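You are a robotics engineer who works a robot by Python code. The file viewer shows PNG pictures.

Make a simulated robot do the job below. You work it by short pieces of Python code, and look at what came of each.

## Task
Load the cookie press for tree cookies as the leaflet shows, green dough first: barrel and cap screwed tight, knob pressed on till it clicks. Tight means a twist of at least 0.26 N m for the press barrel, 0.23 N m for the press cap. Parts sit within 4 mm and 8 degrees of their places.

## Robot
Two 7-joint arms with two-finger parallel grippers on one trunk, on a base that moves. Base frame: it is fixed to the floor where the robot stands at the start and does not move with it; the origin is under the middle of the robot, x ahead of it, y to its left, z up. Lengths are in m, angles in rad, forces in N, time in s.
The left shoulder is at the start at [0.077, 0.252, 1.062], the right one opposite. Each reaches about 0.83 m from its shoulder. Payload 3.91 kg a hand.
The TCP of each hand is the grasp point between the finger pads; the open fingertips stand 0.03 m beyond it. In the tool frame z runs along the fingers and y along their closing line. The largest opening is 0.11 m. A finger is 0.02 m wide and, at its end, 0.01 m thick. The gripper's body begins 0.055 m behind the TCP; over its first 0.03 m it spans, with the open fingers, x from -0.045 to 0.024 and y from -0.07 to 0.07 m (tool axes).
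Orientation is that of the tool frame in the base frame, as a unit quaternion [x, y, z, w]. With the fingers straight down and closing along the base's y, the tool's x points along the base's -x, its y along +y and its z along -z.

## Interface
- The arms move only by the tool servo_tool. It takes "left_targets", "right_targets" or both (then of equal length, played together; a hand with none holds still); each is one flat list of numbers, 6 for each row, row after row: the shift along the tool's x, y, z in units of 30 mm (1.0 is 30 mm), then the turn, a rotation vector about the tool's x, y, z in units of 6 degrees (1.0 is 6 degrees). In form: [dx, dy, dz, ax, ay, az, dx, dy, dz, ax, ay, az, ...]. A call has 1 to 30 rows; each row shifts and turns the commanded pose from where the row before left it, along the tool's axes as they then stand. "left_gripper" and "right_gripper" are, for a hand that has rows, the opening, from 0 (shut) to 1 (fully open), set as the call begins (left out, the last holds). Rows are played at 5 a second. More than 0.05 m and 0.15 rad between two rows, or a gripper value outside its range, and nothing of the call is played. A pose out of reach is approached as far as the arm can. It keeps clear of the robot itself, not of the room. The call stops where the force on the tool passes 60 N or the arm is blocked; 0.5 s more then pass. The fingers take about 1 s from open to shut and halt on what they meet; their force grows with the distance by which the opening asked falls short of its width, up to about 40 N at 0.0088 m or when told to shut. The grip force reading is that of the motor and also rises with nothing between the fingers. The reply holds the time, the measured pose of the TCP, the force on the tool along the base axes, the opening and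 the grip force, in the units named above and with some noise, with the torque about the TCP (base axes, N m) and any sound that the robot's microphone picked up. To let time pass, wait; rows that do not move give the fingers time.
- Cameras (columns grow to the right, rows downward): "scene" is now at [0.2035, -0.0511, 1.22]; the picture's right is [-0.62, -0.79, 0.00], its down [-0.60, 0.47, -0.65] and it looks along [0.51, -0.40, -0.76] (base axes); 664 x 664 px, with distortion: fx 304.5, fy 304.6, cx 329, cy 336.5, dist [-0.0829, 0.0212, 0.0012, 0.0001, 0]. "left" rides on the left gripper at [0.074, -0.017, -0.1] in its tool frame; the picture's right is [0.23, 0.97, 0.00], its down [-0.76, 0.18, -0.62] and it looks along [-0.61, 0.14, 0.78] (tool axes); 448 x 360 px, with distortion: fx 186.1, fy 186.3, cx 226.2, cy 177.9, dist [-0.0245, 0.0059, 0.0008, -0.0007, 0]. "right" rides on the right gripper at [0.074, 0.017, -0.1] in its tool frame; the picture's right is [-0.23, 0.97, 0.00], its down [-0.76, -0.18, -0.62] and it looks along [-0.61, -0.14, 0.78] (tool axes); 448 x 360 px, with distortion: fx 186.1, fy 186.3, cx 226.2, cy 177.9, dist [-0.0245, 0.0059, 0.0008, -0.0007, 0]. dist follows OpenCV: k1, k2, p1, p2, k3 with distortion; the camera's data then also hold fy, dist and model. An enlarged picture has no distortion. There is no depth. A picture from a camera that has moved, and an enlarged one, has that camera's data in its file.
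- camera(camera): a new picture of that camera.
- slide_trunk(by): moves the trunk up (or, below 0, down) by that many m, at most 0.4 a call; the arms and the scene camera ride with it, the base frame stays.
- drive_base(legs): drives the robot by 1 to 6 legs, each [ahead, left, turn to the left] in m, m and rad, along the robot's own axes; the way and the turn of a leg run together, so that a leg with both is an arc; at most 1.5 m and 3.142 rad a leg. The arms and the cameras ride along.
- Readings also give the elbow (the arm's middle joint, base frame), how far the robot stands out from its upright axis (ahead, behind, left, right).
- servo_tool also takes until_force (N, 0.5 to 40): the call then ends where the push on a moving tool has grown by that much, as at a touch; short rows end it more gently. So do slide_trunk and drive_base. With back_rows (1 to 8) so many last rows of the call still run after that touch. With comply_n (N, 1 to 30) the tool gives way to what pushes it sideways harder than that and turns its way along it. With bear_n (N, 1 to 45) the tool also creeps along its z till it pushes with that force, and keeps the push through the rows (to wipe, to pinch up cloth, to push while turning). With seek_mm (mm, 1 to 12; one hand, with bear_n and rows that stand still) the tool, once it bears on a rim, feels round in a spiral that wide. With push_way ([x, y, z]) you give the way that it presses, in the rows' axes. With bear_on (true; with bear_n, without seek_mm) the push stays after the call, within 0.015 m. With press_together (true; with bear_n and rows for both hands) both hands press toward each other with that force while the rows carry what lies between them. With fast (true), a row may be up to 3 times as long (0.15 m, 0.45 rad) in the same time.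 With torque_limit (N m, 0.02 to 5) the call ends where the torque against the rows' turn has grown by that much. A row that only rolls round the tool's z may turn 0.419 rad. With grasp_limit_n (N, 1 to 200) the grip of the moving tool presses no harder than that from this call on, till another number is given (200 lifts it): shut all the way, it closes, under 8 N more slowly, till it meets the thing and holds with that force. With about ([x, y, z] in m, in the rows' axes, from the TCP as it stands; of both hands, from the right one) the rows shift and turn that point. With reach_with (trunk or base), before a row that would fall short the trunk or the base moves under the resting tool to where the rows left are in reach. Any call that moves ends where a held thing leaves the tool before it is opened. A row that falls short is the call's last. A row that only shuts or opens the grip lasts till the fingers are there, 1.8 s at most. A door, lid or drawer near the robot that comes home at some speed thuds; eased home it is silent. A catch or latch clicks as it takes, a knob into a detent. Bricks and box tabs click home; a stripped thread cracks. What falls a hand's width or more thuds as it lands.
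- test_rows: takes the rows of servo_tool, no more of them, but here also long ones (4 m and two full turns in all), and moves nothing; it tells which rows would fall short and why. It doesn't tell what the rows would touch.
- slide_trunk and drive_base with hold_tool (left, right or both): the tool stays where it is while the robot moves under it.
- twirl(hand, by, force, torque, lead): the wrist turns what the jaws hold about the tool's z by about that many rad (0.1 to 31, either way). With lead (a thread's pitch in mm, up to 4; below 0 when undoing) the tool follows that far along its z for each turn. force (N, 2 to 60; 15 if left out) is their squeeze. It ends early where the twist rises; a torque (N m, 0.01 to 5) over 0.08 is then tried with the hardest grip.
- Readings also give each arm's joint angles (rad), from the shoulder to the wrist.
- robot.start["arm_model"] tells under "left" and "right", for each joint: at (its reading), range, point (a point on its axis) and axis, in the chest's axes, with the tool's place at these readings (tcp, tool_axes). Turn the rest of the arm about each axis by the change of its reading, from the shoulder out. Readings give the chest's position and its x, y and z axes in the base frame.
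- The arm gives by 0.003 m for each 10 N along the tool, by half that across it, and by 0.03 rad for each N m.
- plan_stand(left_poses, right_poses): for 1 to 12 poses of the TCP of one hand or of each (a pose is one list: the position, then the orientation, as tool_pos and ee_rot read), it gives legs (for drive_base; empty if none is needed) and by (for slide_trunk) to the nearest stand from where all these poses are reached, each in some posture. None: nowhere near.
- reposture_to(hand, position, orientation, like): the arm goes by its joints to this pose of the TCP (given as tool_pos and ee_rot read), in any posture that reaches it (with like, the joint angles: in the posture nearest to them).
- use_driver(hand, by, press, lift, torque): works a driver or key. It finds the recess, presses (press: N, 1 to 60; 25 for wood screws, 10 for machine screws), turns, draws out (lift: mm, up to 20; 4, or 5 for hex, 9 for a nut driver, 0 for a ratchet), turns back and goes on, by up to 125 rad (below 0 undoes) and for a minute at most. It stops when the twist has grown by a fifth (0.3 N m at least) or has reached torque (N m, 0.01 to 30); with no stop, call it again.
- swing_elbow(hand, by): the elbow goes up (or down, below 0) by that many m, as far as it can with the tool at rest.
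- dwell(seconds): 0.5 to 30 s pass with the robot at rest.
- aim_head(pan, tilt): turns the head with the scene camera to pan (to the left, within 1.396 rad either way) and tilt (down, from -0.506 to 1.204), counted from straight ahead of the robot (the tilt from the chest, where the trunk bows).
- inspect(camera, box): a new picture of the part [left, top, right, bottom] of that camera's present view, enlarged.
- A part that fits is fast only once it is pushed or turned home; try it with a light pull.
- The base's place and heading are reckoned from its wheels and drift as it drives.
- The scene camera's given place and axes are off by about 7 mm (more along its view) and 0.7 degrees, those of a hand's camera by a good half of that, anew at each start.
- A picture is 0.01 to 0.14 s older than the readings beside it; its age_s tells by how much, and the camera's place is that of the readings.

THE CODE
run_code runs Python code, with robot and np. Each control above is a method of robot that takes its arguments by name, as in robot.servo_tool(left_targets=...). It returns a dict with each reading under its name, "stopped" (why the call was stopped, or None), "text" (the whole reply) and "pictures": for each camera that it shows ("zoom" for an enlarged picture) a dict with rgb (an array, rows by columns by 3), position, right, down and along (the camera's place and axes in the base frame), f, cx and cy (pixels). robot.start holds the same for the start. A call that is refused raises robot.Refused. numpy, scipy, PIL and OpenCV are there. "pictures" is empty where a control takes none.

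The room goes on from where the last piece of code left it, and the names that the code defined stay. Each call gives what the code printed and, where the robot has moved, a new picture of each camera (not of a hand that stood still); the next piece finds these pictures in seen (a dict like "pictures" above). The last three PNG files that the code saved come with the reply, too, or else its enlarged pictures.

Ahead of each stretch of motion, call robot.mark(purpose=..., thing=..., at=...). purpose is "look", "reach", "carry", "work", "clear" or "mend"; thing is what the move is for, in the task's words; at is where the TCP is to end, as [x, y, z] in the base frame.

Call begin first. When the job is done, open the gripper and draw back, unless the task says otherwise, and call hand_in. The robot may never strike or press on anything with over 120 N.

Request:
begin()

```text
The code runs in /workdir/runs/start0.
clock: 0.0
left_tool_pos: [0.427, -0.064, 1.0291]
left_ee_rot: [0.0, 1.0, -0.001, 0.0]
left_wrist_force: [0.3, 1.3, -0.1]
left_torque: [0.02, -0.01, 0.0]
left_grip_width: 0.1102
left_finger_force: 0.0
left_joint angles: [2.171, -0.031, -1.131, 1.56, 1.607, -2.011, 1.611]
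left_elbow: [0.4075, 0.2147, 1.0866]
right_tool_pos: [0.3283, -0.3937, 1.1091]
right_ee_rot: [0.0, 1.0, 0.0, 0.0]
right_wrist_force: [-0.2, 0.0, 0.5]
right_torque: [0.03, -0.01, -0.03]
right_grip_width: 0.1101
right_finger_force: 0.1
right_joint angles: [0.77, 2.03, 0.326, 2.093, 2.244, -1.768, 0.62]
right_elbow: [0.0722, -0.5447, 1.2209]
trunk travel left (down, up): [-0.325, 0.189]
robot x, y, heading: [-0.0, -0.0022, -0.004]
stands out: [0.487, 0.311, 0.315, 0.626]
chest position: [0.0605, -0.0004, 1.0737]
chest axes: [[0.8457, 0.0, -0.5337], [0.0, 1.0, 0.0], [0.5337, 0.0, 0.8457]]
head pan, tilt: [-0.667, 0.869]
at 0 s; pictures: scene, right, left
```

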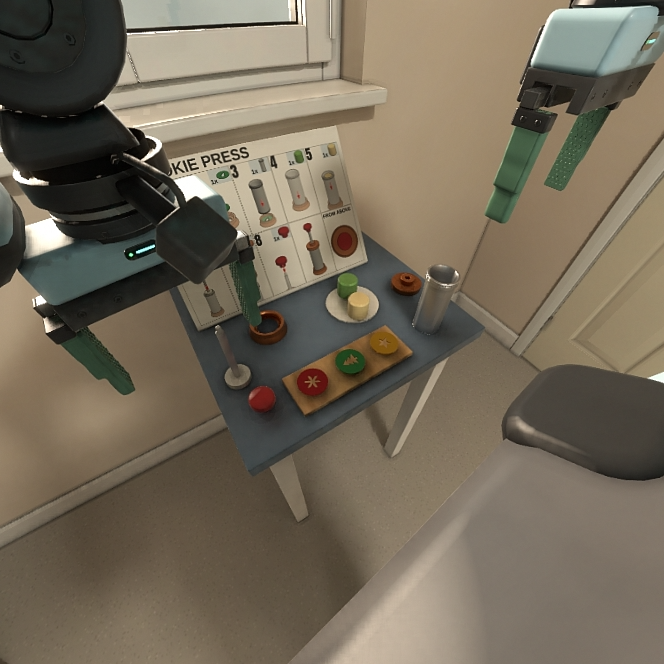

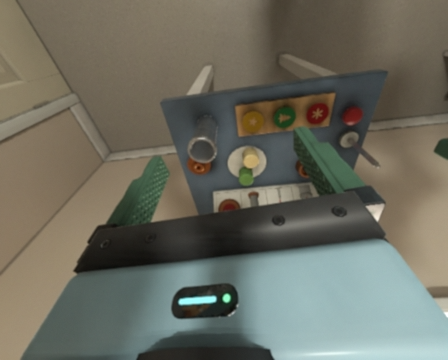

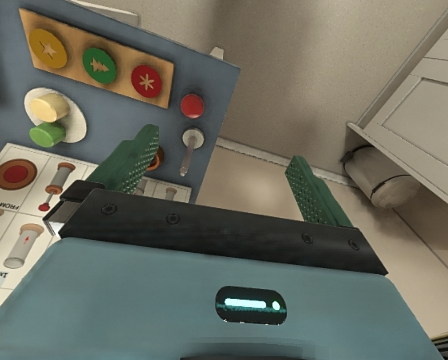

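```python
print(robot.start.keys())
for k,v in robot.start['pictures'].items():
    print(k,{a:(b if a!='rgb' else b.shape) for a,b in v.items()})
print(robot.start['arm_model'])
r=robot.inspect(camera='scene',box=[160,115,380,335])
print(r['text'])
r=robot.inspect(camera='scene',box=[200,250,480,450])
```

```text
dict_keys(['stopped', 'text', 'clock', 'left_tool_pos', 'left_ee_rot', 'left_wrist_force', 'left_torque', 'left_grip_width', 'left_finger_force', 'left_joint angles', 'left_elbow', 'right_tool_pos', 'right_ee_rot', 'right_wrist_force', 'right_torque', 'right_grip_width', 'right_finger_force', 'right_joint angles', 'right_elbow', 'trunk travel left (down, up)', 'robot x, y, heading', 'stands out', 'chest position', 'chest axes', 'head pan, tilt', 'pictures', 'arm_model'])
scene {'position': array([ 0.2035, -0.0511,  1.22  ]), 'right': array([-0.619 , -0.7854,  0.    ]), 'down': array([-0.5996,  0.4725, -0.6459]), 'along': array([ 0.5073, -0.3998, -0.7634]), 'f': 304.5, 'cx': 329.0, 'cy': 336.5, 'fy': 304.6, 'dist': array([-0.0829,  0.0212,  0.0012,  0.0001,  0.    ]), 'model': 'radial', 'age_s': 0.074, 'rgb': (664, 664, 3)}
right {'position': array([ 0.2549, -0.3751,  1.2098]), 'right': array([ 2.276e-01,  9.737e-01, -6.000e-04]), 'down': array([ 0.7609, -0.1775,  0.6242]), 'along': array([ 0.6076, -0.1426, -0.7813]), 'f': 186.1, 'cx': 226.2, 'cy': 177.9, 'fy': 186.3, 'dist': array([-0.0245,  0.0059,  0.0008, -0.0007,  0.    ]), 'model': 'radial', 'age_s': 0.081, 'rgb': (360, 448, 3)}
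left {'position': array([ 0.3543, -0.0819,  1.1294]), 'right': array([-2.278e-01,  9.737e-01, -5.000e-04]), 'down': array([0.7607, 0.1784, 0.6241]), 'along': array([ 0.6077,  0.1417, -0.7813]), 'f': 186.1, 'cx': 226.2, 'cy': 177.9, 'fy': 186.3, 'dist': array([-0.0245,  0.0059,  0.0008, -0.0007,  0.    ]), 'model': 'radial', 'age_s': 0.087, 'rgb': (360, 448, 3)}
{'left': {'at': [2.17067, -0.03211, -1.13062, 1.55998, 1.60692, -2.0101, 1.61024], 'range': [[-1.15192, 2.96706], [-0.40143, 2.56563], [-2.56563, 2.56563], [0.03491, 2.51327], [-2.86234, 2.86234], [-2.00713, 2.00713], [-3.00197, 3.00197]], 'point': [[0.02, 0.182, 0.0], [0.02, 0.252, 0.0], [0.1024, 0.2488, 0.0563], [0.2866, 0.2142, 0.1978], [0.2863, 0.1246, 0.2482], [0.2329, -0.0644, 0.3195], [0.2623, -0.0643, 0.273]], 'axis': [[0.0, -1.0, 0.0], [-0.5645, 0.0, 0.8254], [-0.825, 0.0321, -0.5642], [0.4994, -0.4259, -0.7545], [0.2556, 0.9045, -0.3414], [-0.8453, 0.0377, -0.533], [-0.5334, -0.0002, 0.8459]], 'slides': [False, False, False, False, False, False, False], 'tcp': [0.3343, -0.0643, 0.1588], 'tool_axes': [[-0.8459, -0.0016, -0.5334], [-0.0015, 1.0, -0.0007], [0.5334, 0.0002, -0.8459]]}, 'right': {'at': [0.76917, 2.02895, 0.32568, 2.09178, 2.24397, -1.76802, 0.61924], 'range': [[-1.15192, 2.96706], [-0.40143, 2.56563], [-2.56563, 2.56563], [0.03491, 2.51327], [-2.86234, 2.86234], [-2.00713, 2.00713], [-3.00197, 3.00197]], 'point': [[0.02, -0.182, 0.0], [0.02, -0.252, 0.0], [-0.0107, -0.3415, 0.0317], [-0.0679, -0.5462, 0.1317], [-0.0127, -0.5115, 0.2111], [0.1065, -0.3926, 0.3348], [0.1359, -0.3926, 0.2883]], 'axis': [[0.0, -1.0, 0.0], [-0.7185, 0.0, -0.6955], [-0.3076, -0.8969, 0.3178], [-0.8209, 0.419, 0.388], [0.5704, 0.5692, 0.5922], [0.4904, -0.8144, 0.3104], [0.5344, -0.0003, -0.8453]], 'slides': [False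, False, False, False, False, False, False], 'tcp': [0.208, -0.3927, 0.1742], 'tool_axes': [[-0.8453, 0.0001, -0.5344], [0.0003, 1.0, -0.0002], [0.5344, -0.0003, -0.8453]]}}
2.83 times; it has an f, cx and cy of its own
at 0 s; pictures: 002_zoom.png, 003_zoom.png
```

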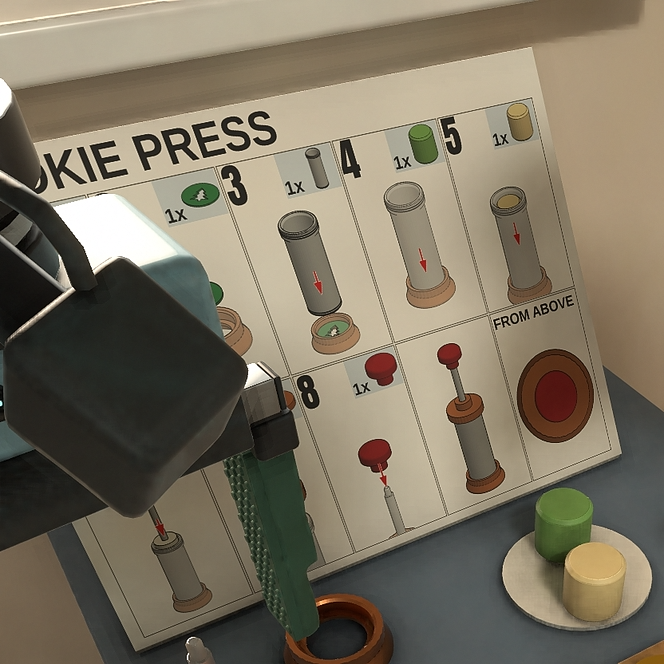

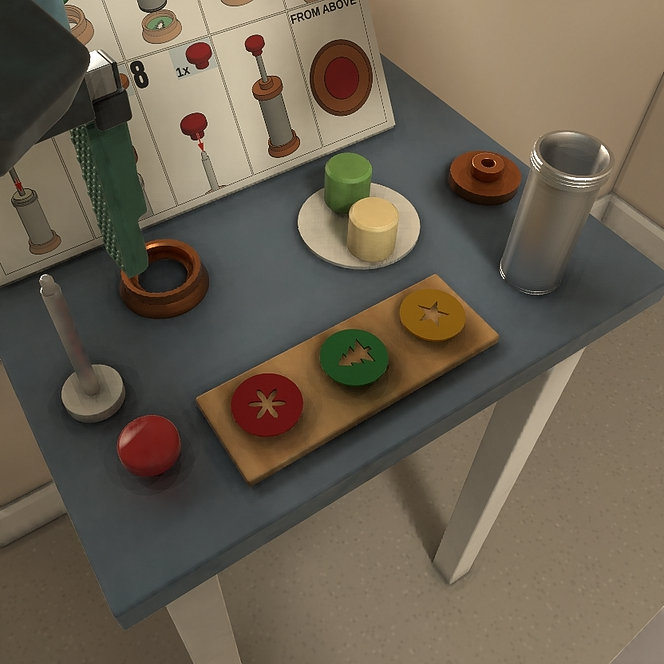

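```python
r=robot.inspect(camera='right',box=[160,60,390,240])
r=robot.inspect(camera='left',box=[0,0,240,200])
r=robot.inspect(camera='scene',box=[170,190,290,340])
```

```text
at 0 s; pictures: 004_zoom.png, 005_zoom.png, 006_zoom.png
```

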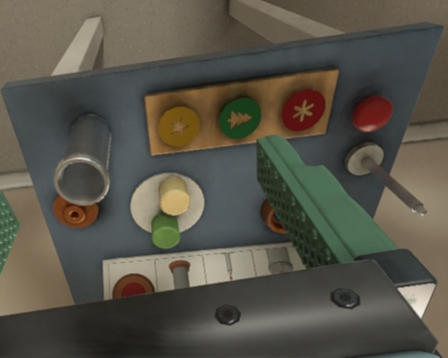

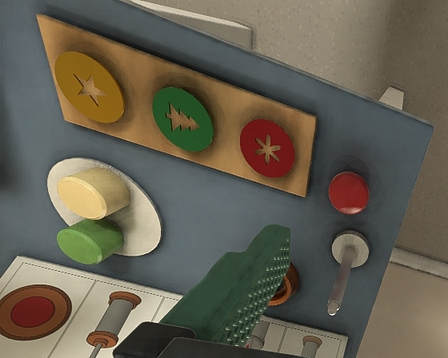

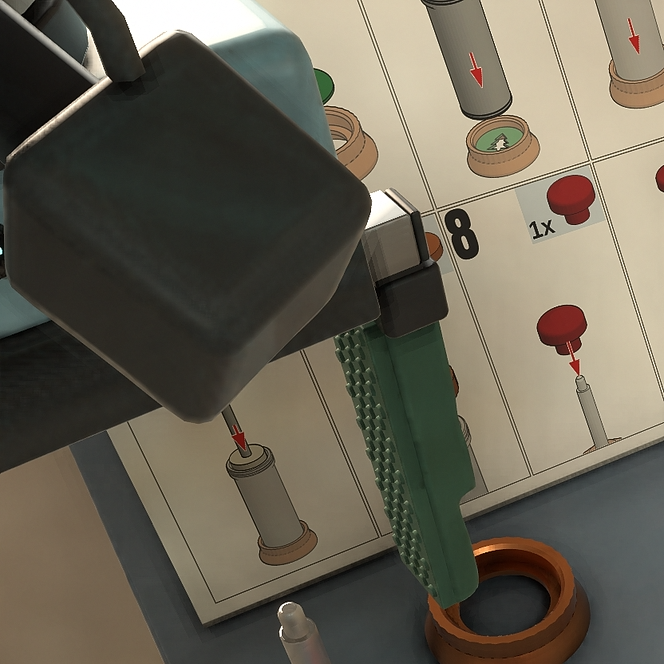

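```python
import numpy as np, cv2
from PIL import Image, ImageDraw
from scipy.spatial.transform import Rotation as Rot
np.set_printoptions(precision=4,suppress=True)
def ray(p,u,v):
    fy=p.get('fy',p['f'])
    if 'dist' in p and p['dist'] is not None:
        K=np.array([[p['f'],0,p['cx']],[0,fy,p['cy']],[0,0,1.]])
        x,y=cv2.undistortPoints(np.array([[[u,v]]],float),K,np.array(p['dist'],float))[0,0]
    else:
        x=(u-p['cx'])/p['f'];y=(v-p['cy'])/fy
    d=np.array(p['right'])*x+np.array(p['down'])*y+np.array(p['along'])
    return np.array(p['position'],float),d/np.linalg.norm(d)
def proj(p,X):
    X=np.atleast_2d(X)-np.array(p['position'])
    c=np.stack([X@np.array(p['right']),X@np.array(p['down']),X@np.array(p['along'])],1)
    fy=p.get('fy',p['f'])
    K=np.array([[p['f'],0,p['cx']],[0,fy,p['cy']],[0,0,1.]])
    d=np.array(p['dist'],float) if 'dist' in p and p['dist'] is not None else np.zeros(5)
    return cv2.projectPoints(c,np.zeros(3),np.zeros(3),K,d)[0][:,0]
def onz(p,u,v,z):
    o,d=ray(p,u,v);return o+d*(z-o[2])/d[2]
def tri(obs):
    A=np.zeros((3,3));b=np.zeros(3);rs=[]
    for p,u,v in obs:
        o,d=ray(p,u,v);M=np.eye(3)-np.outer(d,d);A+=M;b+=M@o;rs.append((o,M))
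    X=np.linalg.solve(A,b)
    return X,[float(np.linalg.norm(M@(X-o))) for o,M in rs]
Z={}
def zoom(name,cam,box):
    r=robot.inspect(camera=cam,box=box);Z[name]=r['pictures']['zoom'];return Z[name]
zoom('s_left','scene',[195,300,315,420])
zoom('s_mid','scene',[290,310,410,430])
zoom('s_right','scene',[360,235,480,355])
print({a:b for a,b in Z['s_left'].items() if a!='rgb'})
```

```text
{'position': array([ 0.2035, -0.0511,  1.22  ]), 'right': array([-0.619 , -0.7854,  0.    ]), 'down': array([-0.5996,  0.4725, -0.6459]), 'along': array([ 0.5073, -0.3998, -0.7634]), 'f': 1645.6, 'cx': 739.6, 'cy': 202.3, 'age_s': 0.074}
at 0 s; pictures: 007_zoom.png, 008_zoom.png, 009_zoom.png
```

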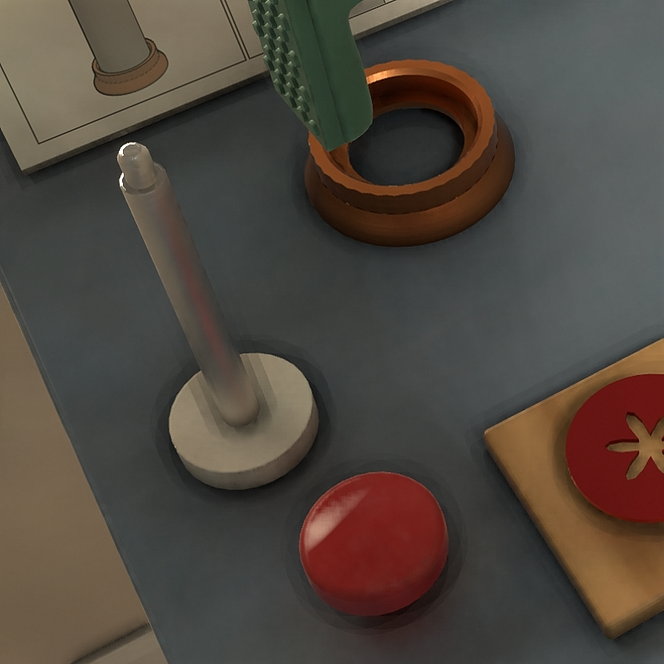

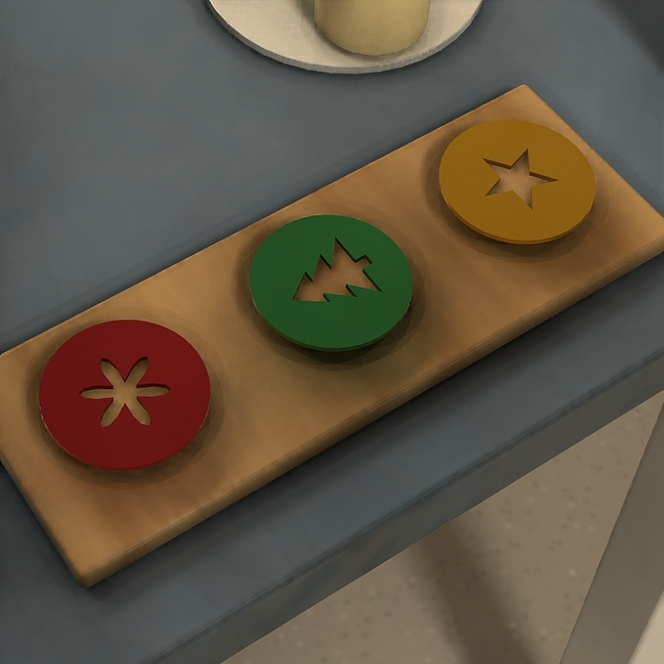

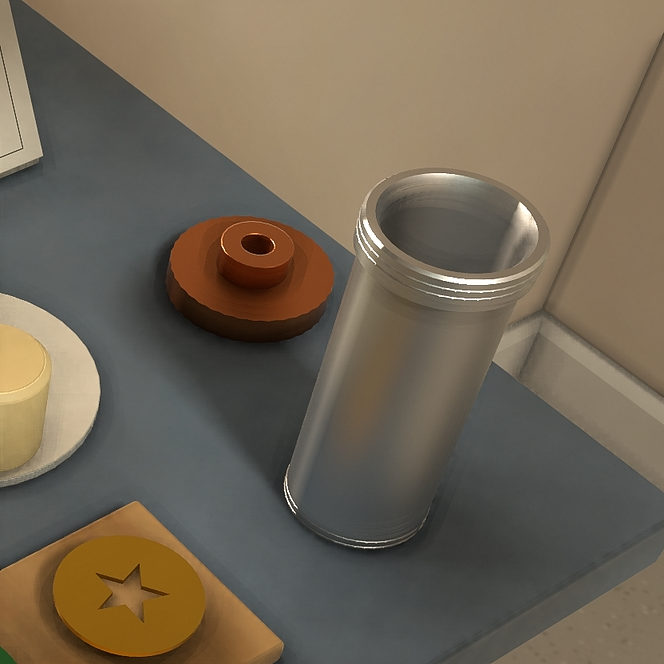

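```python
zoom('l_a','left',[120,55,230,185])
zoom('l_b','left',[10,10,130,160])
zoom('r_a','right',[175,90,300,195])
```

```text
at 0 s; pictures: 010_zoom.png, 011_zoom.png, 012_zoom.png
```

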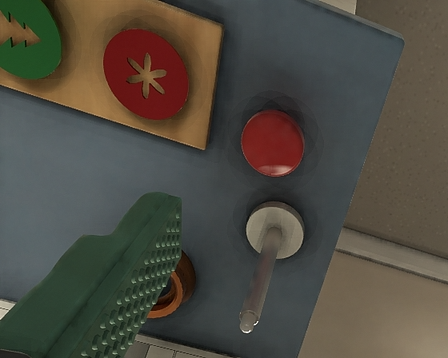

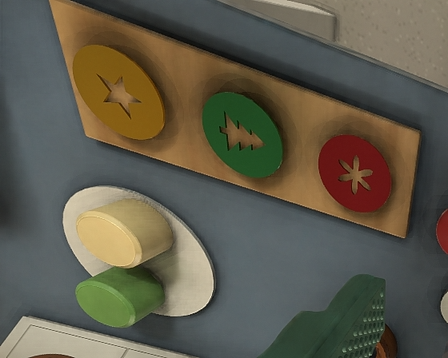

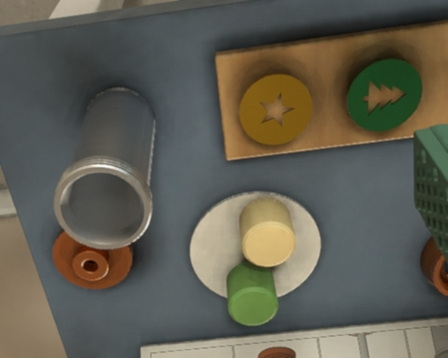

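```python
zoom('r_b','right',[280,85,390,185])
zoom('s_dough','scene',[305,245,395,335])
```

```text
at 0 s; pictures: 013_zoom.png, 014_zoom.png
```

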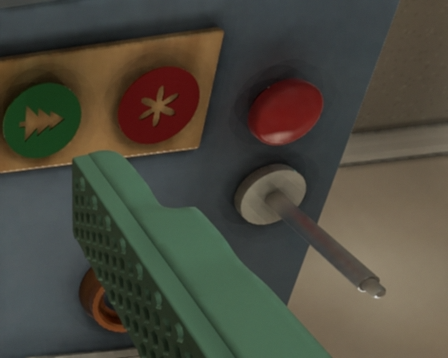

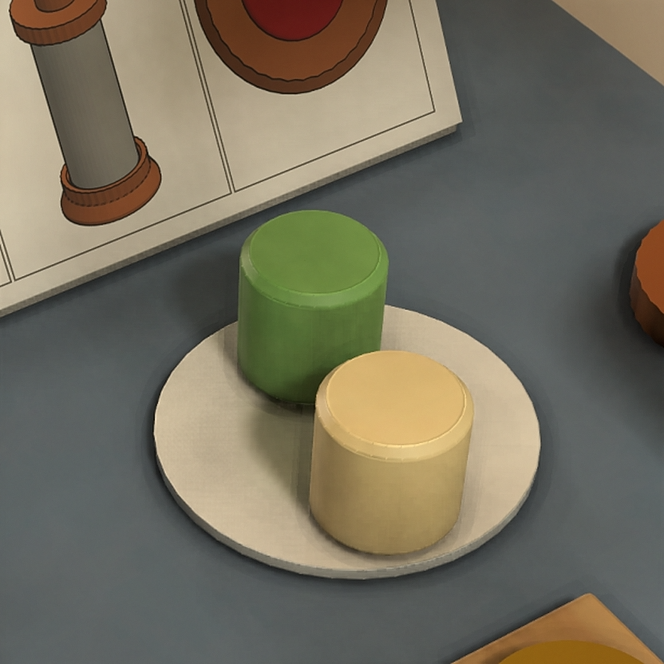

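```python
F={
'red':[(Z['s_mid'],125,392),(Z['l_a'],146.5,75),(Z['l_b'],355.5,173.5),(Z['r_b'],159,105)],
'green':[(Z['s_mid'],331,281),(Z['l_b'],243,135),(Z['r_a'],384.5,95.5),(Z['r_b'],42,121)],
'yel':[(Z['s_mid'],517.5,180),(Z['l_b'],118.5,92),(Z['r_a'],276,109)],
'rodtip':[(Z['s_left'],132,150),(Z['l_a'],246,328),(Z['r_b'],380,292)],
'pl_top':[(Z['s_left'],244,414),(Z['l_a'],275,231),(Z['r_b'],272,195)],
'knob':[(Z['s_left'],373,533),(Z['l_a'],273,145),(Z['r_b'],287,113)],
'ydough':[(Z['s_dough'],396,397),(Z['l_b'],108,239),(Z['r_a'],268,243.5)],
'gdough':[(Z['s_dough'],314,251),(Z['l_b'],104,301),(Z['r_a'],252,304)],
'barrel_top':[(Z['s_right'],454,225),(Z['r_a'],103,207)],
'cap_top':[(Z['s_right'],257,243),(Z['r_a'],90.5,266)],
'boardc1':[(Z['s_mid'],525,85),(Z['l_b'],87,136),(Z['r_a'],227,160)],
'boardc2':[(Z['s_left'],485,433),(Z['l_a'],206,150),(Z['l_b'],405,237),(Z['r_b'],198,149)],
}
for k,o in F.items():
    X,e=tri(o);print(k,X,np.round(np.array(e)*1000,1))
S0=robot.start['pictures']
print(tri([(S0['scene'],249,470),(S0['left'],240,68),(S0['right'],388,71)]))
print(tri([(S0['scene'],485,328),(S0['right'],162,101)]))
```

```text
red [ 0.4508 -0.2016  0.7708] [9.6 3.4 2.8 4.1]
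green [ 0.4419 -0.2776  0.775 ] [10.7  3.3  3.7  3.8]
yel [ 0.4328 -0.3541  0.7756] [10.   4.9  5.3]
rodtip [ 0.5483 -0.1084  0.8862] [4.  2.9 1.5]
pl_top [ 0.5469 -0.1081  0.7591] [6.3 4.  3. ]
knob [ 0.4757 -0.1168  0.7712] [7.3 4.  4. ]
ydough [ 0.5288 -0.3758  0.8026] [7.2 4.7 2.7]
gdough [ 0.5857 -0.397   0.8043] [5.  3.9 1.3]
barrel_top [ 0.4131 -0.4613  0.8984] [6.7 6.7]
cap_top [ 0.5173 -0.5153  0.7979] [5.4 5.4]
boardc1 [ 0.4693 -0.3957  0.764 ] [10.5  5.5  5.2]
boardc2 [ 0.4956 -0.1664  0.7575] [9.5 3.2 2.5 4.5]
(array([ 0.397 , -0.0422,  0.7422]), [0.00883152037319943, 0.004781491065155372, 0.005964515061098505])
(array([ 0.3337, -0.5457,  0.774 ]), [0.009838759595511578, 0.009838759595511686])
at 0 s; pictures: none, as the robot has not moved
```

```python
def T_of(r,h):
    return np.array(r[h+'_tool_pos'],float),Rot.from_quat(r[h+'_ee_rot']).as_matrix()
def show(p,pts=None,lines=None,name='o.png',scale=1):
    im=Image.fromarray(p['rgb']).convert('RGB')
    if scale!=1: im=im.resize((int(im.width*scale),int(im.height*scale)),Image.BICUBIC)
    d=ImageDraw.Draw(im)
    if pts is not None:
        for u,v in (proj(p,pts)+0.5)*scale-0.5: d.ellipse([u-2,v-2,u+2,v+2],outline=(255,0,255))
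    if lines is not None:
        for L in lines:
            q=(proj(p,L)+0.5)*scale-0.5; d.line([tuple(x) for x in q],fill=(255,0,255),width=1)
    im.save(name)
def tipboxes(r,h,w=None):
    P,R=T_of(r,h); w=r[h+'_grip_width'] if w is None else w
    out=[]
    for s in (1,-1):
        c=np.array([[-.01,s*w/2,.03],[.01,s*w/2,.03],[.01,s*(w/2+.01),.03],[-.01,s*(w/2+.01),.03],[-.01,s*w/2,.03],[-.01,s*w/2,-.03],[.01,s*w/2,-.03],[.01,s*w/2,.03]])
        out.append(P+c@R.T)
    return out
zoom('s_rf','scene',[470,90,620,240])
zoom('s_lf','scene',[50,220,280,450])
show(Z['s_rf'],lines=tipboxes(robot.start,'right'),name='a.png')
show(Z['s_lf'],lines=tipboxes(robot.start,'left'),name='b.png')
show(S0['left'],lines=tipboxes(robot.start,'left'),name='c.png',scale=2)
```

```text
at 0 s; pictures: a.png, b.png, c.png
```

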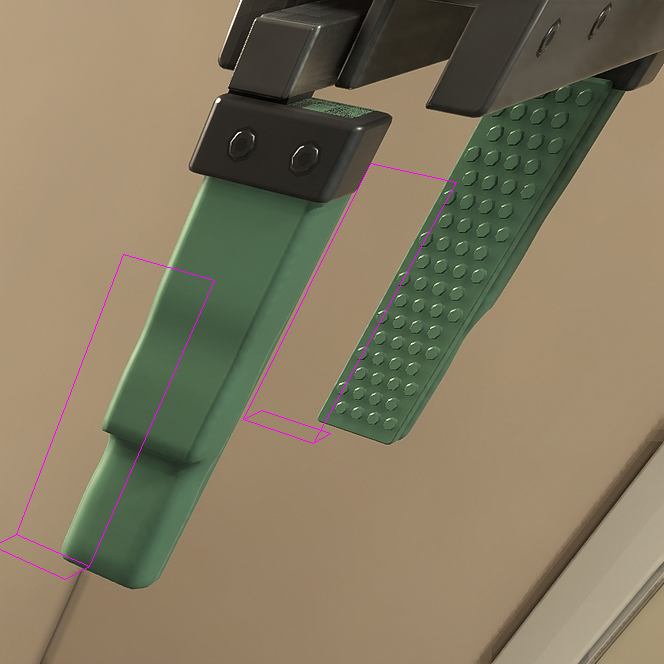

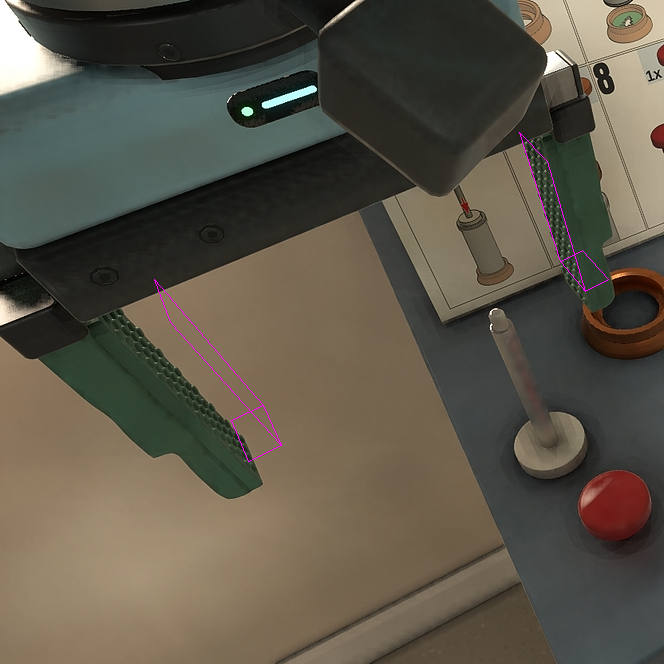

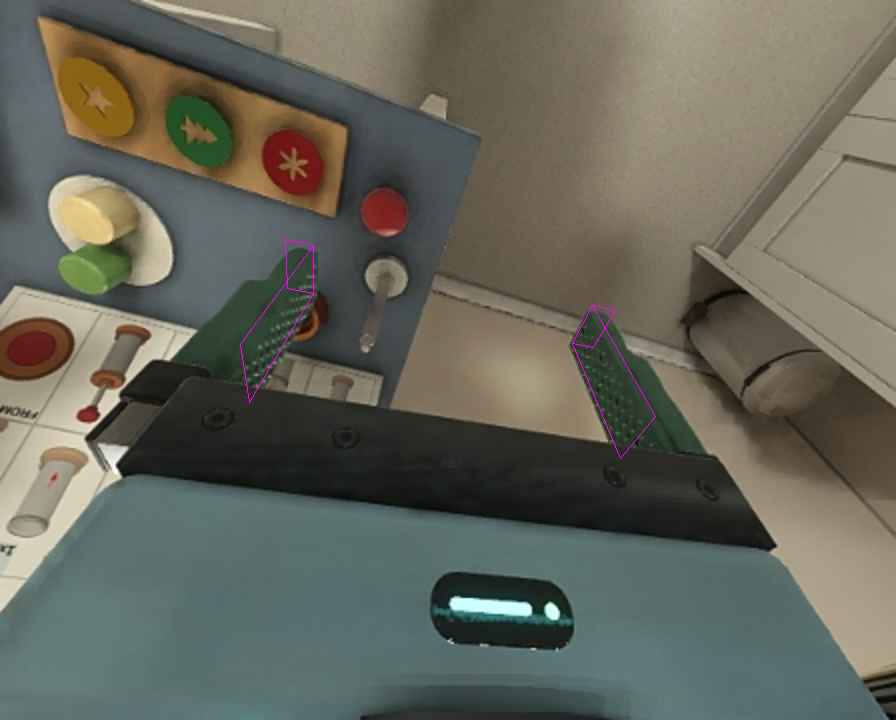

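```python
zoom('s_lf1','scene',[60,310,170,420])
zoom('s_lf2','scene',[200,235,310,345])
zoom('l_f1','left',[100,110,190,200])
```

```text
at 0 s; pictures: 017_zoom.png, 018_zoom.png, 019_zoom.png
```

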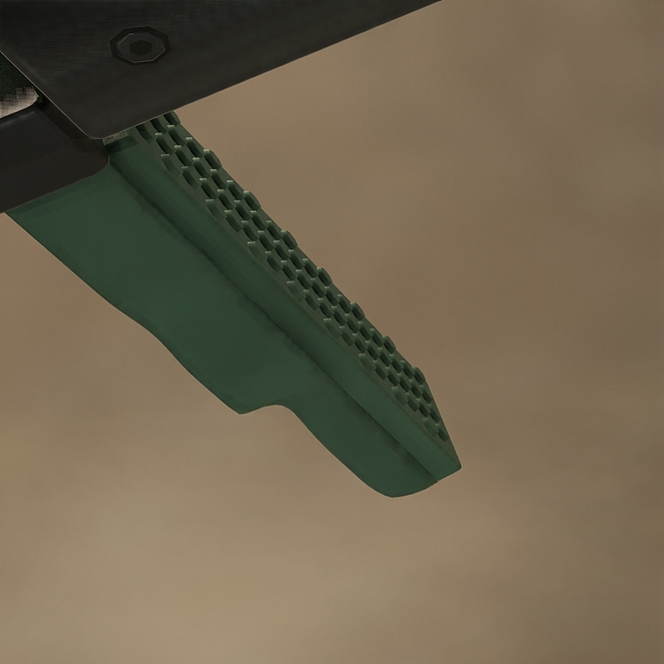

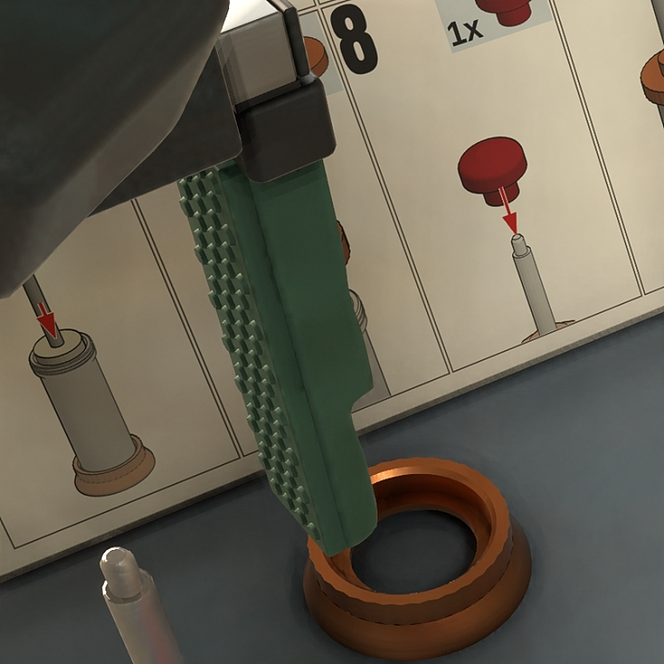

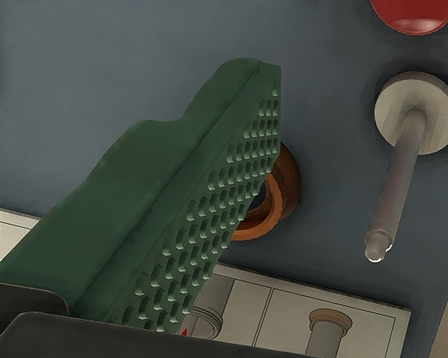

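```python
zoom('l_f2','left',[265,140,355,230])
zoom('r_f1','right',[110,140,200,230])
zoom('r_f2','right',[275,115,365,205])
```

```text
at 0 s; pictures: 020_zoom.png, 021_zoom.png, 022_zoom.png
```

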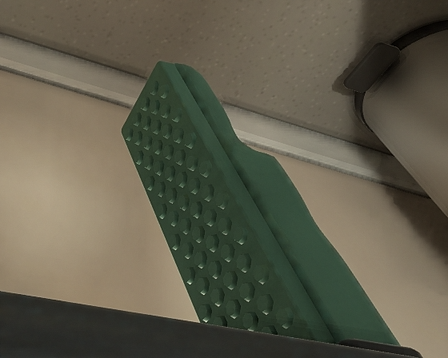

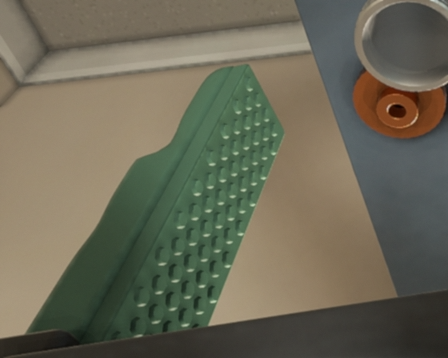

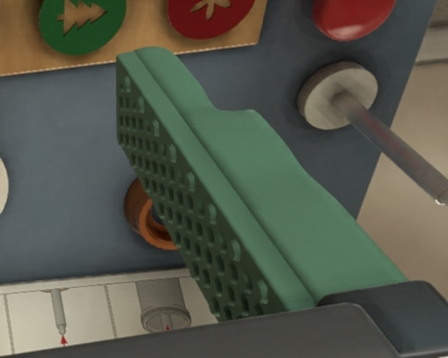

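```python
from scipy.optimize import least_squares
CAL={'scene':np.zeros(6),'left':np.zeros(6),'right':np.zeros(6)}
for k,p in Z.items(): p['cam']={'s':'scene','l':'left','r':'right'}[k[0]]
for k,p in S0.items(): p['cam']=k
def cor(p,cal=None):
    c=(cal or CAL)[p['cam']]
    R=np.stack([p['right'],p['down'],p['along']],1)
    U,_,Vt=np.linalg.svd(R);R=U@Vt
    R2=R@Rot.from_rotvec(c[3:]).as_matrix()
    q=dict(p);q['position']=np.array(p['position'])+R@c[:3];q['right'],q['down'],q['along']=R2.T
    return q
def zoom(name,cam,box):
    r=robot.inspect(camera=cam,box=[int(round(b)) for b in box]);Z[name]=r['pictures']['zoom'];Z[name]['cam']=cam;return Z[name]
PL,RL=T_of(robot.start,'left');PR,RR=T_of(robot.start,'right')
# fingertip obs: (pic,u,v,P,R,sx,sy,w)
FT=[(Z['l_f1'],280,66,PL,RL,1,-1,.11),(Z['l_f1'],280,152,PL,RL,-1,-1,.11),(Z['l_f2'],160,62,PL,RL,1,1,.11),(Z['l_f2'],122,132,PL,RL,-1,1,.11),
(Z['r_f1'],248,65,PR,RR,1,-1,.11),(Z['r_f1'],284,133,PR,RR,-1,-1,.11),(Z['r_f2'],117,56,PR,RR,1,1,.11),(Z['r_f2'],118,142,PR,RR,-1,1,.11),
(Z['s_lf1'],461,466,PL,RL,1,1,.11),(Z['s_lf1'],421,373,PL,RL,-1,1,.11),(Z['s_lf2'],328,556,PL,RL,1,-1,.11),(Z['s_lf2'],272,488,PL,RL,-1,-1,.11),
(Z['s_rf'],318,421,PR,RR,-1,-1,.11),(Z['s_rf'],392,444,PR,RR,1,-1,.11),(Z['s_rf'],158,580,PR,RR,1,1,.11)]
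F['tc1']=[(S0['scene'],249,470),(S0['left'],240,68),(S0['right'],388,71)]
F['tc2']=[(S0['scene'],485,328),(S0['right'],162,101)]
SIG={'knob':3,'tc1':3,'tc2':3}
def BA(verbose=True):
    names=list(F);x0=np.concatenate([CAL['scene'],CAL['left'],CAL['right'],[.009,0,.03]]+[tri([(cor(p),u,v) for p,u,v in F[n]])[0] for n in names])
    def res(x):
        cal={'scene':x[:6],'left':x[6:12],'right':x[12:18]};a,b,c=x[18:21];out=[]
        out+=list(x[:3]/[.007,.007,.012])+list(x[3:6]/.012)+list(x[6:9]/.004)+list(x[9:12]/.007)+list(x[12:15]/.004)+list(x[15:18]/.007)
        out+=[(a-.0095)/.002,b/.001,(c-.03)/.001]
        for p,u,v,P,R,sx,sy,w in FT:
            X=P+R@np.array([sx*a,sy*(w/2+b),c]);q=cor(p,cal);d=np.linalg.norm(X-q['position'])
            out+=list((proj(q,X)[0]-[u,v])/p['f']*d/(.0004 if p['cam']!='scene' else .0007))
        for i,n in enumerate(names):
            X=x[21+3*i:24+3*i]
            for p,u,v in F[n]:
                q=cor(p,cal);d=np.linalg.norm(X-q['position'])
                out+=list((proj(q,X)[0]-[u,v])/p['f']*d/(.0006*SIG.get(n,1)))
        return np.array(out)
    s=least_squares(res,x0,x_scale=.001,loss='soft_l1',f_scale=2);x=s.x
    CAL.update({'scene':x[:6],'left':x[6:12],'right':x[12:18]})
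    if verbose:
        print('cost',s.cost,len(s.fun));print(CAL,x[18:21]);print(np.round(s.fun[21:21+2*len(FT)],1))
        for n in names:
            X,e=tri([(cor(p),u,v) for p,u,v in F[n]]);print(n,X,np.round(np.array(e)*1000,1))
BA()
```

```text
cost 32.538809684315716 135
{'scene': array([-0.0065, -0.0101,  0.0179, -0.0039,  0.0006, -0.0035]), 'left': array([-0.0004, -0.0008, -0.0056,  0.0029,  0.0019, -0.0039]), 'right': array([-0.0015, -0.0026, -0.0083, -0.0069,  0.    , -0.0021])} [0.0097 0.0009 0.0304]
[ 0.2 -0.2 -0.4  0.3  0.   0.  -0.2  0.3 -0.2 -0.1  0.3  0.3  0.2  0.3
 -0.3 -1.  -0.5 -0.1  0.6  1.4 -0.1 -0.2 -0.4 -0.3 -0.1 -0.5 -0.3  0.4
  0.7 -0.5]
red [ 0.4475 -0.2013  0.7817] [0.1 0.5 0.1 0.2]
green [ 0.4408 -0.2772  0.7813] [0.4 0.2 0.2 0.2]
yel [ 0.4333 -0.3525  0.7819] [0.3 0.3 0. ]
rodtip [ 0.5416 -0.11    0.8959] [0.2 0.4 0.5]
pl_top [ 0.541  -0.1103  0.7717] [0.1 0.3 0.1]
knob [ 0.4714 -0.119   0.7844] [0.5 0.4 0.5]
ydough [ 0.5294 -0.3746  0.8065] [1.  0.5 0.6]
gdough [ 0.5869 -0.3962  0.807 ] [2.3 1.2 1.1]
barrel_top [ 0.4247 -0.4666  0.8883] [0.3 0.3]
cap_top [ 0.5321 -0.5231  0.7852] [0.2 0.2]
boardc1 [ 0.4703 -0.3944  0.7689] [1.  0.5 0.5]
boardc2 [ 0.4911 -0.1668  0.7688] [1.1 0.8 0.6 1.1]
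tc1 [ 0.3938 -0.0483  0.7606] [0.6 0.3 0.4]
tc2 [ 0.3423 -0.5521  0.7654] [0.3 0.3]
at 0 s; pictures: none, as the robot has not moved
```

```python
ZT=0.7605
def circ(c,r,n=73,a0=0,a1=2*np.pi):
    t=np.linspace(a0,a1,n);return np.array(c)+r*np.stack([np.cos(t),np.sin(t),0*t],1)
def fitz(p,pts,z):
    q=cor(p);X=np.array([onz(q,u,v,z) for u,v in pts])[:,:2]
    A=np.c_[2*X,np.ones(len(X))];s=np.linalg.lstsq(A,(X**2).sum(1),rcond=None)[0];r=np.sqrt(s[2]+s[0]**2+s[1]**2)
    return np.array([s[0],s[1],z]),r,np.abs(np.linalg.norm(X-s[:2],axis=1)-r).max()
p=Z['s_left']
print('ring bottom',fitz(p,[(305,186),(325,222),(360,241),(400,246),(450,237),(495,207),(515,165)],ZT+.001))
for z in(.775,.78,.785):
    print('ring top out',fitz(p,[(420,60),(465,70),(497,115),(480,160),(440,188),(390,195),(340,184),(310,150),(380,64)],z))
    print('ring top in',fitz(p,[(420,73),(460,85),(479,118),(462,158),(425,179),(385,183),(345,172),(380,77)],z))
for z in(.763,.766,.77):
    print('ring hole',fitz(p,[(410,108),(445,114),(464,140),(450,170),(350,158),(360,125),(380,113)],z))
print('plunger top',fitz(p,[(169,428),(185,460),(230,474),(280,463),(318,410),(300,367),(265,353),(185,387)],.7717))
print('plunger bot',fitz(p,[(175,452),(200,480),(240,489),(290,472),(318,428)],ZT))
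print('knob',fitz(p,[(300,545),(320,495),(380,472),(430,490),(448,535)],.782))
p=Z['s_mid']
print('green',fitz(p,[(250,285),(275,233),(325,215),(380,227),(412,275),(390,327),(335,348),(280,334)],.7815))
print('green low',fitz(p,[(392,331),(335,352),(280,338),(308,349),(365,346)],.779))
p=Z['s_right']
print('barrel top out',fitz(p,[(361,215),(385,178),(440,168),(510,186),(548,235),(520,275),(465,283),(400,263)],.8883))
print('barrel top in',fitz(p,[(376,215),(395,186),(440,179),(500,194),(531,235),(510,265),(465,271),(405,253)],.8883))
print('barrel bot',fitz(p,[(285,495),(297,523),(330,542),(365,548),(400,542),(426,520)],ZT+.001))
print('cap boss',fitz(p,[(221,242),(235,224),(257,219),(283,227),(294,246),(283,263),(258,268),(232,260)],.7852))
print('cap hole',fitz(p,[(241,243),(257,233),(273,244),(257,254)],.7852))
for z in(.772,.775): print('cap top',fitz(p,[(169,265),(190,230),(245,215),(305,230),(334,272),(315,308),(260,321),(200,307)],z))
print('cap bot',fitz(p,[(168,290),(190,322),(230,338),(260,341),(300,335),(322,318)],ZT))
p=Z['s_dough']
print('gd',fitz(p,[(240,262),(262,222),(315,210),(365,222),(388,262),(365,297),(315,307),(262,295)],.805))
print('yd',fitz(p,[(315,410),(338,365),(395,351),(450,365),(475,410),(450,450),(395,461),(338,448)],.805))
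for z in(.763,.766):
    print('gd bot',fitz(p,[(238,355),(248,382),(275,399),(300,403)],z))
    print('yd bot',fitz(p,[(310,505),(330,538),(385,555),(435,543),(462,510)],z))
print('plate',fitz(p,[(154,430),(190,350),(440,320),(520,375),(540,440),(490,535),(350,572),(220,530)],.764))
```

```text
ring bottom (array([ 0.6079, -0.2092,  0.7615]), np.float64(0.03816759260931223), np.float64(0.00023292020341209724))
ring top out (array([ 0.6144, -0.2124,  0.775 ]), np.float64(0.03365094362379958), np.float64(0.0006477592344399027))
ring top in (array([ 0.6141, -0.2118,  0.775 ]), np.float64(0.027493135417552977), np.float64(0.0004477557728808125))
ring top out (array([ 0.6099, -0.2107,  0.78  ]), np.float64(0.033266655217700614), np.float64(0.0006403619273514932))
ring top in (array([ 0.6096, -0.2101,  0.78  ]), np.float64(0.027179168198490877), np.float64(0.00044264247340412496))
ring top out (array([ 0.6054, -0.2089,  0.785 ]), np.float64(0.03288236681160384), np.float64(0.0006329646202693981))
ring top in (array([ 0.6052, -0.2083,  0.785 ]), np.float64(0.026865200979433995), np.float64(0.0004375291739347753))
ring hole (array([ 0.6151, -0.2116,  0.763 ]), np.float64(0.020776512978978666), np.float64(0.0009515837411922454))
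ring hole (array([ 0.6125, -0.2106,  0.766 ]), np.float64(0.02063795192956303), np.float64(0.0009452375154438419))
ring hole (array([ 0.609 , -0.2093,  0.77  ]), np.float64(0.02045320386365353), np.float64(0.0009367758810876967))
plunger top (array([ 0.5413, -0.1106,  0.7717]), np.float64(0.02292340529208109), np.float64(0.0006722404603405237))
plunger bot (array([ 0.5438, -0.1103,  0.7605]), np.float64(0.022945717243034566), np.float64(0.0004890305371578127))
knob (array([ 0.4725, -0.1193,  0.782 ]), np.float64(0.021482373350067002), np.float64(0.0006737903959000736))
green (array([ 0.4409, -0.2773,  0.7815]), np.float64(0.025859662078708007), np.float64(0.000872249539015886))
green low (array([ 0.4428, -0.2778,  0.779 ]), np.float64(0.027417497949613446), np.float64(9.526402968548092e-05))
barrel top out (array([ 0.4255, -0.4676,  0.8883]), np.float64(0.028969047093015912), np.float64(0.000719995363539401))
barrel top in (array([ 0.4256, -0.4672,  0.8883]), np.float64(0.023646336105775927), np.float64(0.0007498588225335542))
barrel bot (array([ 0.4252, -0.4665,  0.7615]), np.float64(0.026647067945577595), np.float64(0.0010431808639188578))
cap boss (array([ 0.5315, -0.523 ,  0.7852]), np.float64(0.015469710445366321), np.float64(0.0009335286704739119))
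cap hole (array([ 0.5316, -0.5228,  0.7852]), np.float64(0.006698159781745839), np.float64(0.00015239150608510523))
cap top (array([ 0.5321, -0.5241,  0.772 ]), np.float64(0.03445700982920822), np.float64(0.0016109101458827643))
cap top (array([ 0.53  , -0.5209,  0.775 ]), np.float64(0.0342225203962387), np.float64(0.0015999474590802018))
cap bot (array([ 0.5321, -0.5243,  0.7605]), np.float64(0.034015511978591), np.float64(0.0008136520825886978))
gd (array([ 0.5895, -0.3967,  0.805 ]), np.float64(0.02163549949483418), np.float64(0.0006637981922066952))
yd (array([ 0.5296, -0.3741,  0.805 ]), np.float64(0.021797236009163546), np.float64(0.001050176564782769))
gd bot (array([ 0.5934, -0.3976,  0.763 ]), np.float64(0.018961040462714355), np.float64(0.00011356432637338668))
yd bot (array([ 0.5339, -0.3785,  0.763 ]), np.float64(0.021720959080895195), np.float64(0.00046193178752529374))
gd bot (array([ 0.5909, -0.3953,  0.766 ]), np.float64(0.018834587016595756), np.float64(0.00011280695229957602))
yd bot (array([ 0.5318, -0.3764,  0.766 ]), np.float64(0.021576099407485755), np.float64(0.0004588511092004227))
plate (array([ 0.5616, -0.3887,  0.764 ]), np.float64(0.05659471988212187), np.float64(0.0009330562749944663))
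at 0 s; pictures: none, as the robot has not moved
```

```python
q=cor(S0['scene'])
BL=onz(q,198,330,ZT);BR=onz(q,368,262,ZT);e=(BL-BR)/np.linalg.norm(BL-BR)
o,d=ray(q,336,126);t=((BR-o)@e)/(d@e);TR=o+t*d
print('leaflet',BL,BR,TR)
n=np.array([e[1],-e[0],0]);RING=np.array([.608,-.2095,ZT]);print('dist ring to leaflet bottom',(BR-RING)@n,'top',(TR-RING)@n,TR[2])
for z in (1.0,1.03,1.06): print('sill',onz(q,387,90,z),onz(q,140,130,z))
def Rdown(yaw=0):
    return Rot.from_euler('z',yaw,degrees=True).as_matrix()@np.diag([-1.,1,-1])
LAST=robot.start
def rows_from(P0,R0,poses):
    out=[]
    for P,R in poses:
        out+=list(R0.T@(P-P0)/.03)+list(Rot.from_matrix(R0.T@R).as_rotvec()/np.radians(6));P0,R0=P,R
    return [float(x) for x in out]
def yaw_of(R): return np.degrees(np.arctan2(-R[0,1],R[1,1]))
def test(h,poses):
    P,R=T_of(LAST,h)
    r=robot.test_rows(**{h+'_targets':rows_from(P,R,[(np.array(p,float),Rdown(y)) for p,y in poses])});print(r['text']);return r
test('right',[([.441,-.277,.86],0),([.441,-.277,.806],0),([.608,-.21,.82],0),([.425,-.467,.97],0),([.425,-.467,.89],0),([.608,-.21,.94],0),([.589,-.396,.82],0),([.608,-.21,.98],0),([.532,-.523,.793],0),([.608,-.21,1.04],0)])
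test('left',[([.46,.1,1.0],0),([.541,-.11,.95],0),([.541,-.11,.89],0),([.541,-.11,1.04],0),([.608,-.21,1.04],0),([.608,-.21,.98],0),([.472,-.119,.80],0),([.608,-.21,1.05],0)])
```

```text
leaflet [ 0.6957 -0.097   0.7605] [ 0.6501 -0.5168  0.7605] [ 0.8039 -0.5335  1.0223]
dist ring to leaflet bottom 0.07500406141649402 top 0.22968254150297862 1.0222566240201527
sill [ 1.1103 -1.0078  1.    ] [ 1.1733 -0.2121  1.    ]
sill [ 0.9852 -0.8739  1.03  ] [ 1.0393 -0.1903  1.03  ]
sill [ 0.8601 -0.74    1.06  ] [ 0.9053 -0.1686  1.06  ]
right hand would fall short: row 3, 6, 8, 10 (row 3: joint 2 at its end (1 is at the shoulder); short by 0.004 m and 0.0 rad; another posture of the arm reaches the last pose; with reach_with the robot looks for a place from which the rows are in reach)
left hand would fall short: row 4, 5, 6, 7, 8 (row 4: the arm would meet the robot's body; short by 0.051 m and 0.0 rad; no clear posture reaches the last pose from here; it does with the base 0.141 m ahead and -0.141 to the left; with reach_with the robot looks for a place from which the rows are in reach)
at 0 s; pictures: scene
```

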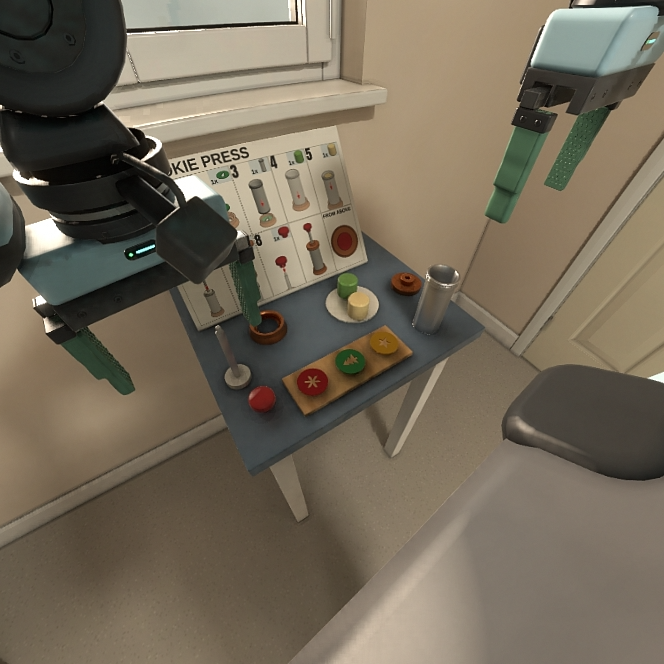

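```python
AM=robot.start['arm_model']
def fk_chest(h,qq):
    m=AM[h];R=np.eye(3);t=np.zeros(3);pts=[];axs=[]
    for i in range(7):
        a=np.array(m['axis'][i]);a=a/np.linalg.norm(a);p=np.array(m['point'][i])
        pts.append(R@p+t);axs.append(R@a)
        Ri=Rot.from_rotvec(a*(qq[i]-m['at'][i])).as_matrix()
        t=R@(p-Ri@p)+t;R=R@Ri
    TA=np.array(m['tool_axes']).T
    return R@np.array(m['tcp'])+t,R@TA,np.array(pts),np.array(axs)
def chest(r): return np.array(r['chest position']),np.array(r['chest axes']).T
def fk(h,qq,C):
    p,R,pts,axs=fk_chest(h,qq);return C[0]+C[1]@p,C[1]@R,C[0]+pts@C[1].T,axs@C[1].T
C0=chest(robot.start)
for h in('left','right'):
    p,R,pts,axs=fk(h,robot.start[h+'_joint angles'],C0);print(h,p,'\n',R,'\n',pts,'\n',axs)
def pose(p,y): return [float(v) for v in p]+[float(v) for v in Rot.from_matrix(Rdown(y)).as_quat()]
RP=[([.441,-.277,.806],0),([.608,-.21,.81],0),([.425,-.467,.95],0),([.425,-.467,.89],0),([.608,-.21,.94],0),([.589,-.396,.82],0),([.608,-.21,.98],0),([.532,-.523,.793],0),([.608,-.21,1.04],0)]
LP=[([.541,-.11,.89],0),([.541,-.11,1.04],0),([.608,-.21,1.04],0),([.472,-.119,.80],0),([.608,-.21,1.06],0)]
print(robot.plan_stand(right_poses=[pose(*a) for a in RP]))
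print(robot.plan_stand(right_poses=[pose(*a) for a in RP+LP[:2]+LP[3:4]]))
print(robot.plan_stand(right_poses=[pose(*a) for a in RP],left_poses=[pose(*a) for a in LP]))
```

```text
left [ 0.4283 -0.0641  1.0296] 
 [[-1.     -0.0035 -0.    ]
 [-0.0034  1.      0.0014]
 [ 0.      0.0014 -1.0001]] 
 [[ 0.0774  0.1816  1.063 ]
 [ 0.0774  0.2516  1.063 ]
 [ 0.1771  0.2485  1.0667]
 [ 0.4085  0.2142  1.0881]
 [ 0.4352  0.1246  1.1309]
 [ 0.4283 -0.0645  1.2196]
 [ 0.4283 -0.0643  1.1646]] 
 [[ 0.     -1.      0.    ]
 [-0.0372  0.      0.9993]
 [-0.9989  0.031  -0.0372]
 [ 0.0205 -0.4256 -0.9047]
 [ 0.0331  0.9047 -0.4248]
 [-0.9994  0.0366  0.0001]
 [ 0.     -0.0014  1.    ]]
right [ 0.3291 -0.3929  1.1102] 
 [[-1.0001  0.      0.0014]
 [-0.      1.     -0.0019]
 [-0.0014 -0.0019 -1.0001]] 
 [[ 0.0774 -0.1824  1.063 ]
 [ 0.0774 -0.2524  1.063 ]
 [ 0.0683 -0.3419  1.1063]
 [ 0.0732 -0.5464  1.2216]
 [ 0.1622 -0.5116  1.2593]
 [ 0.3289 -0.3925  1.3002]
 [ 0.329  -0.3926  1.2452]] 
 [[ 0.     -1.      0.    ]
 [-0.9787  0.     -0.2055]
 [-0.0911 -0.8964  0.4338]
 [-0.488   0.4199  0.7653]
 [ 0.7978  0.5702  0.1959]
 [ 0.5811 -0.8139  0.0024]
 [ 0.0014 -0.0019 -1.    ]]
{'stopped': None, 'text': 'legs: [[0.075, 0.0, 0.0]]\nby: 0.0', 'legs': [[0.075, 0.0, 0.0]], 'by': 0.0, 'pictures': {}}
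{'stopped': None, 'text': 'legs: [[0.0, 0.0, 0.262]]\nby: 0.0', 'legs': [[0.0, 0.0, 0.262]], 'by': 0.0, 'pictures': {}}
{'stopped': None, 'text': 'legs: [[0.075, -0.15, 0.0]]\nby: 0.1', 'legs': [[0.075, -0.15, 0.0]], 'by': 0.1, 'pictures': {}}
at 0 s; pictures: scene
```

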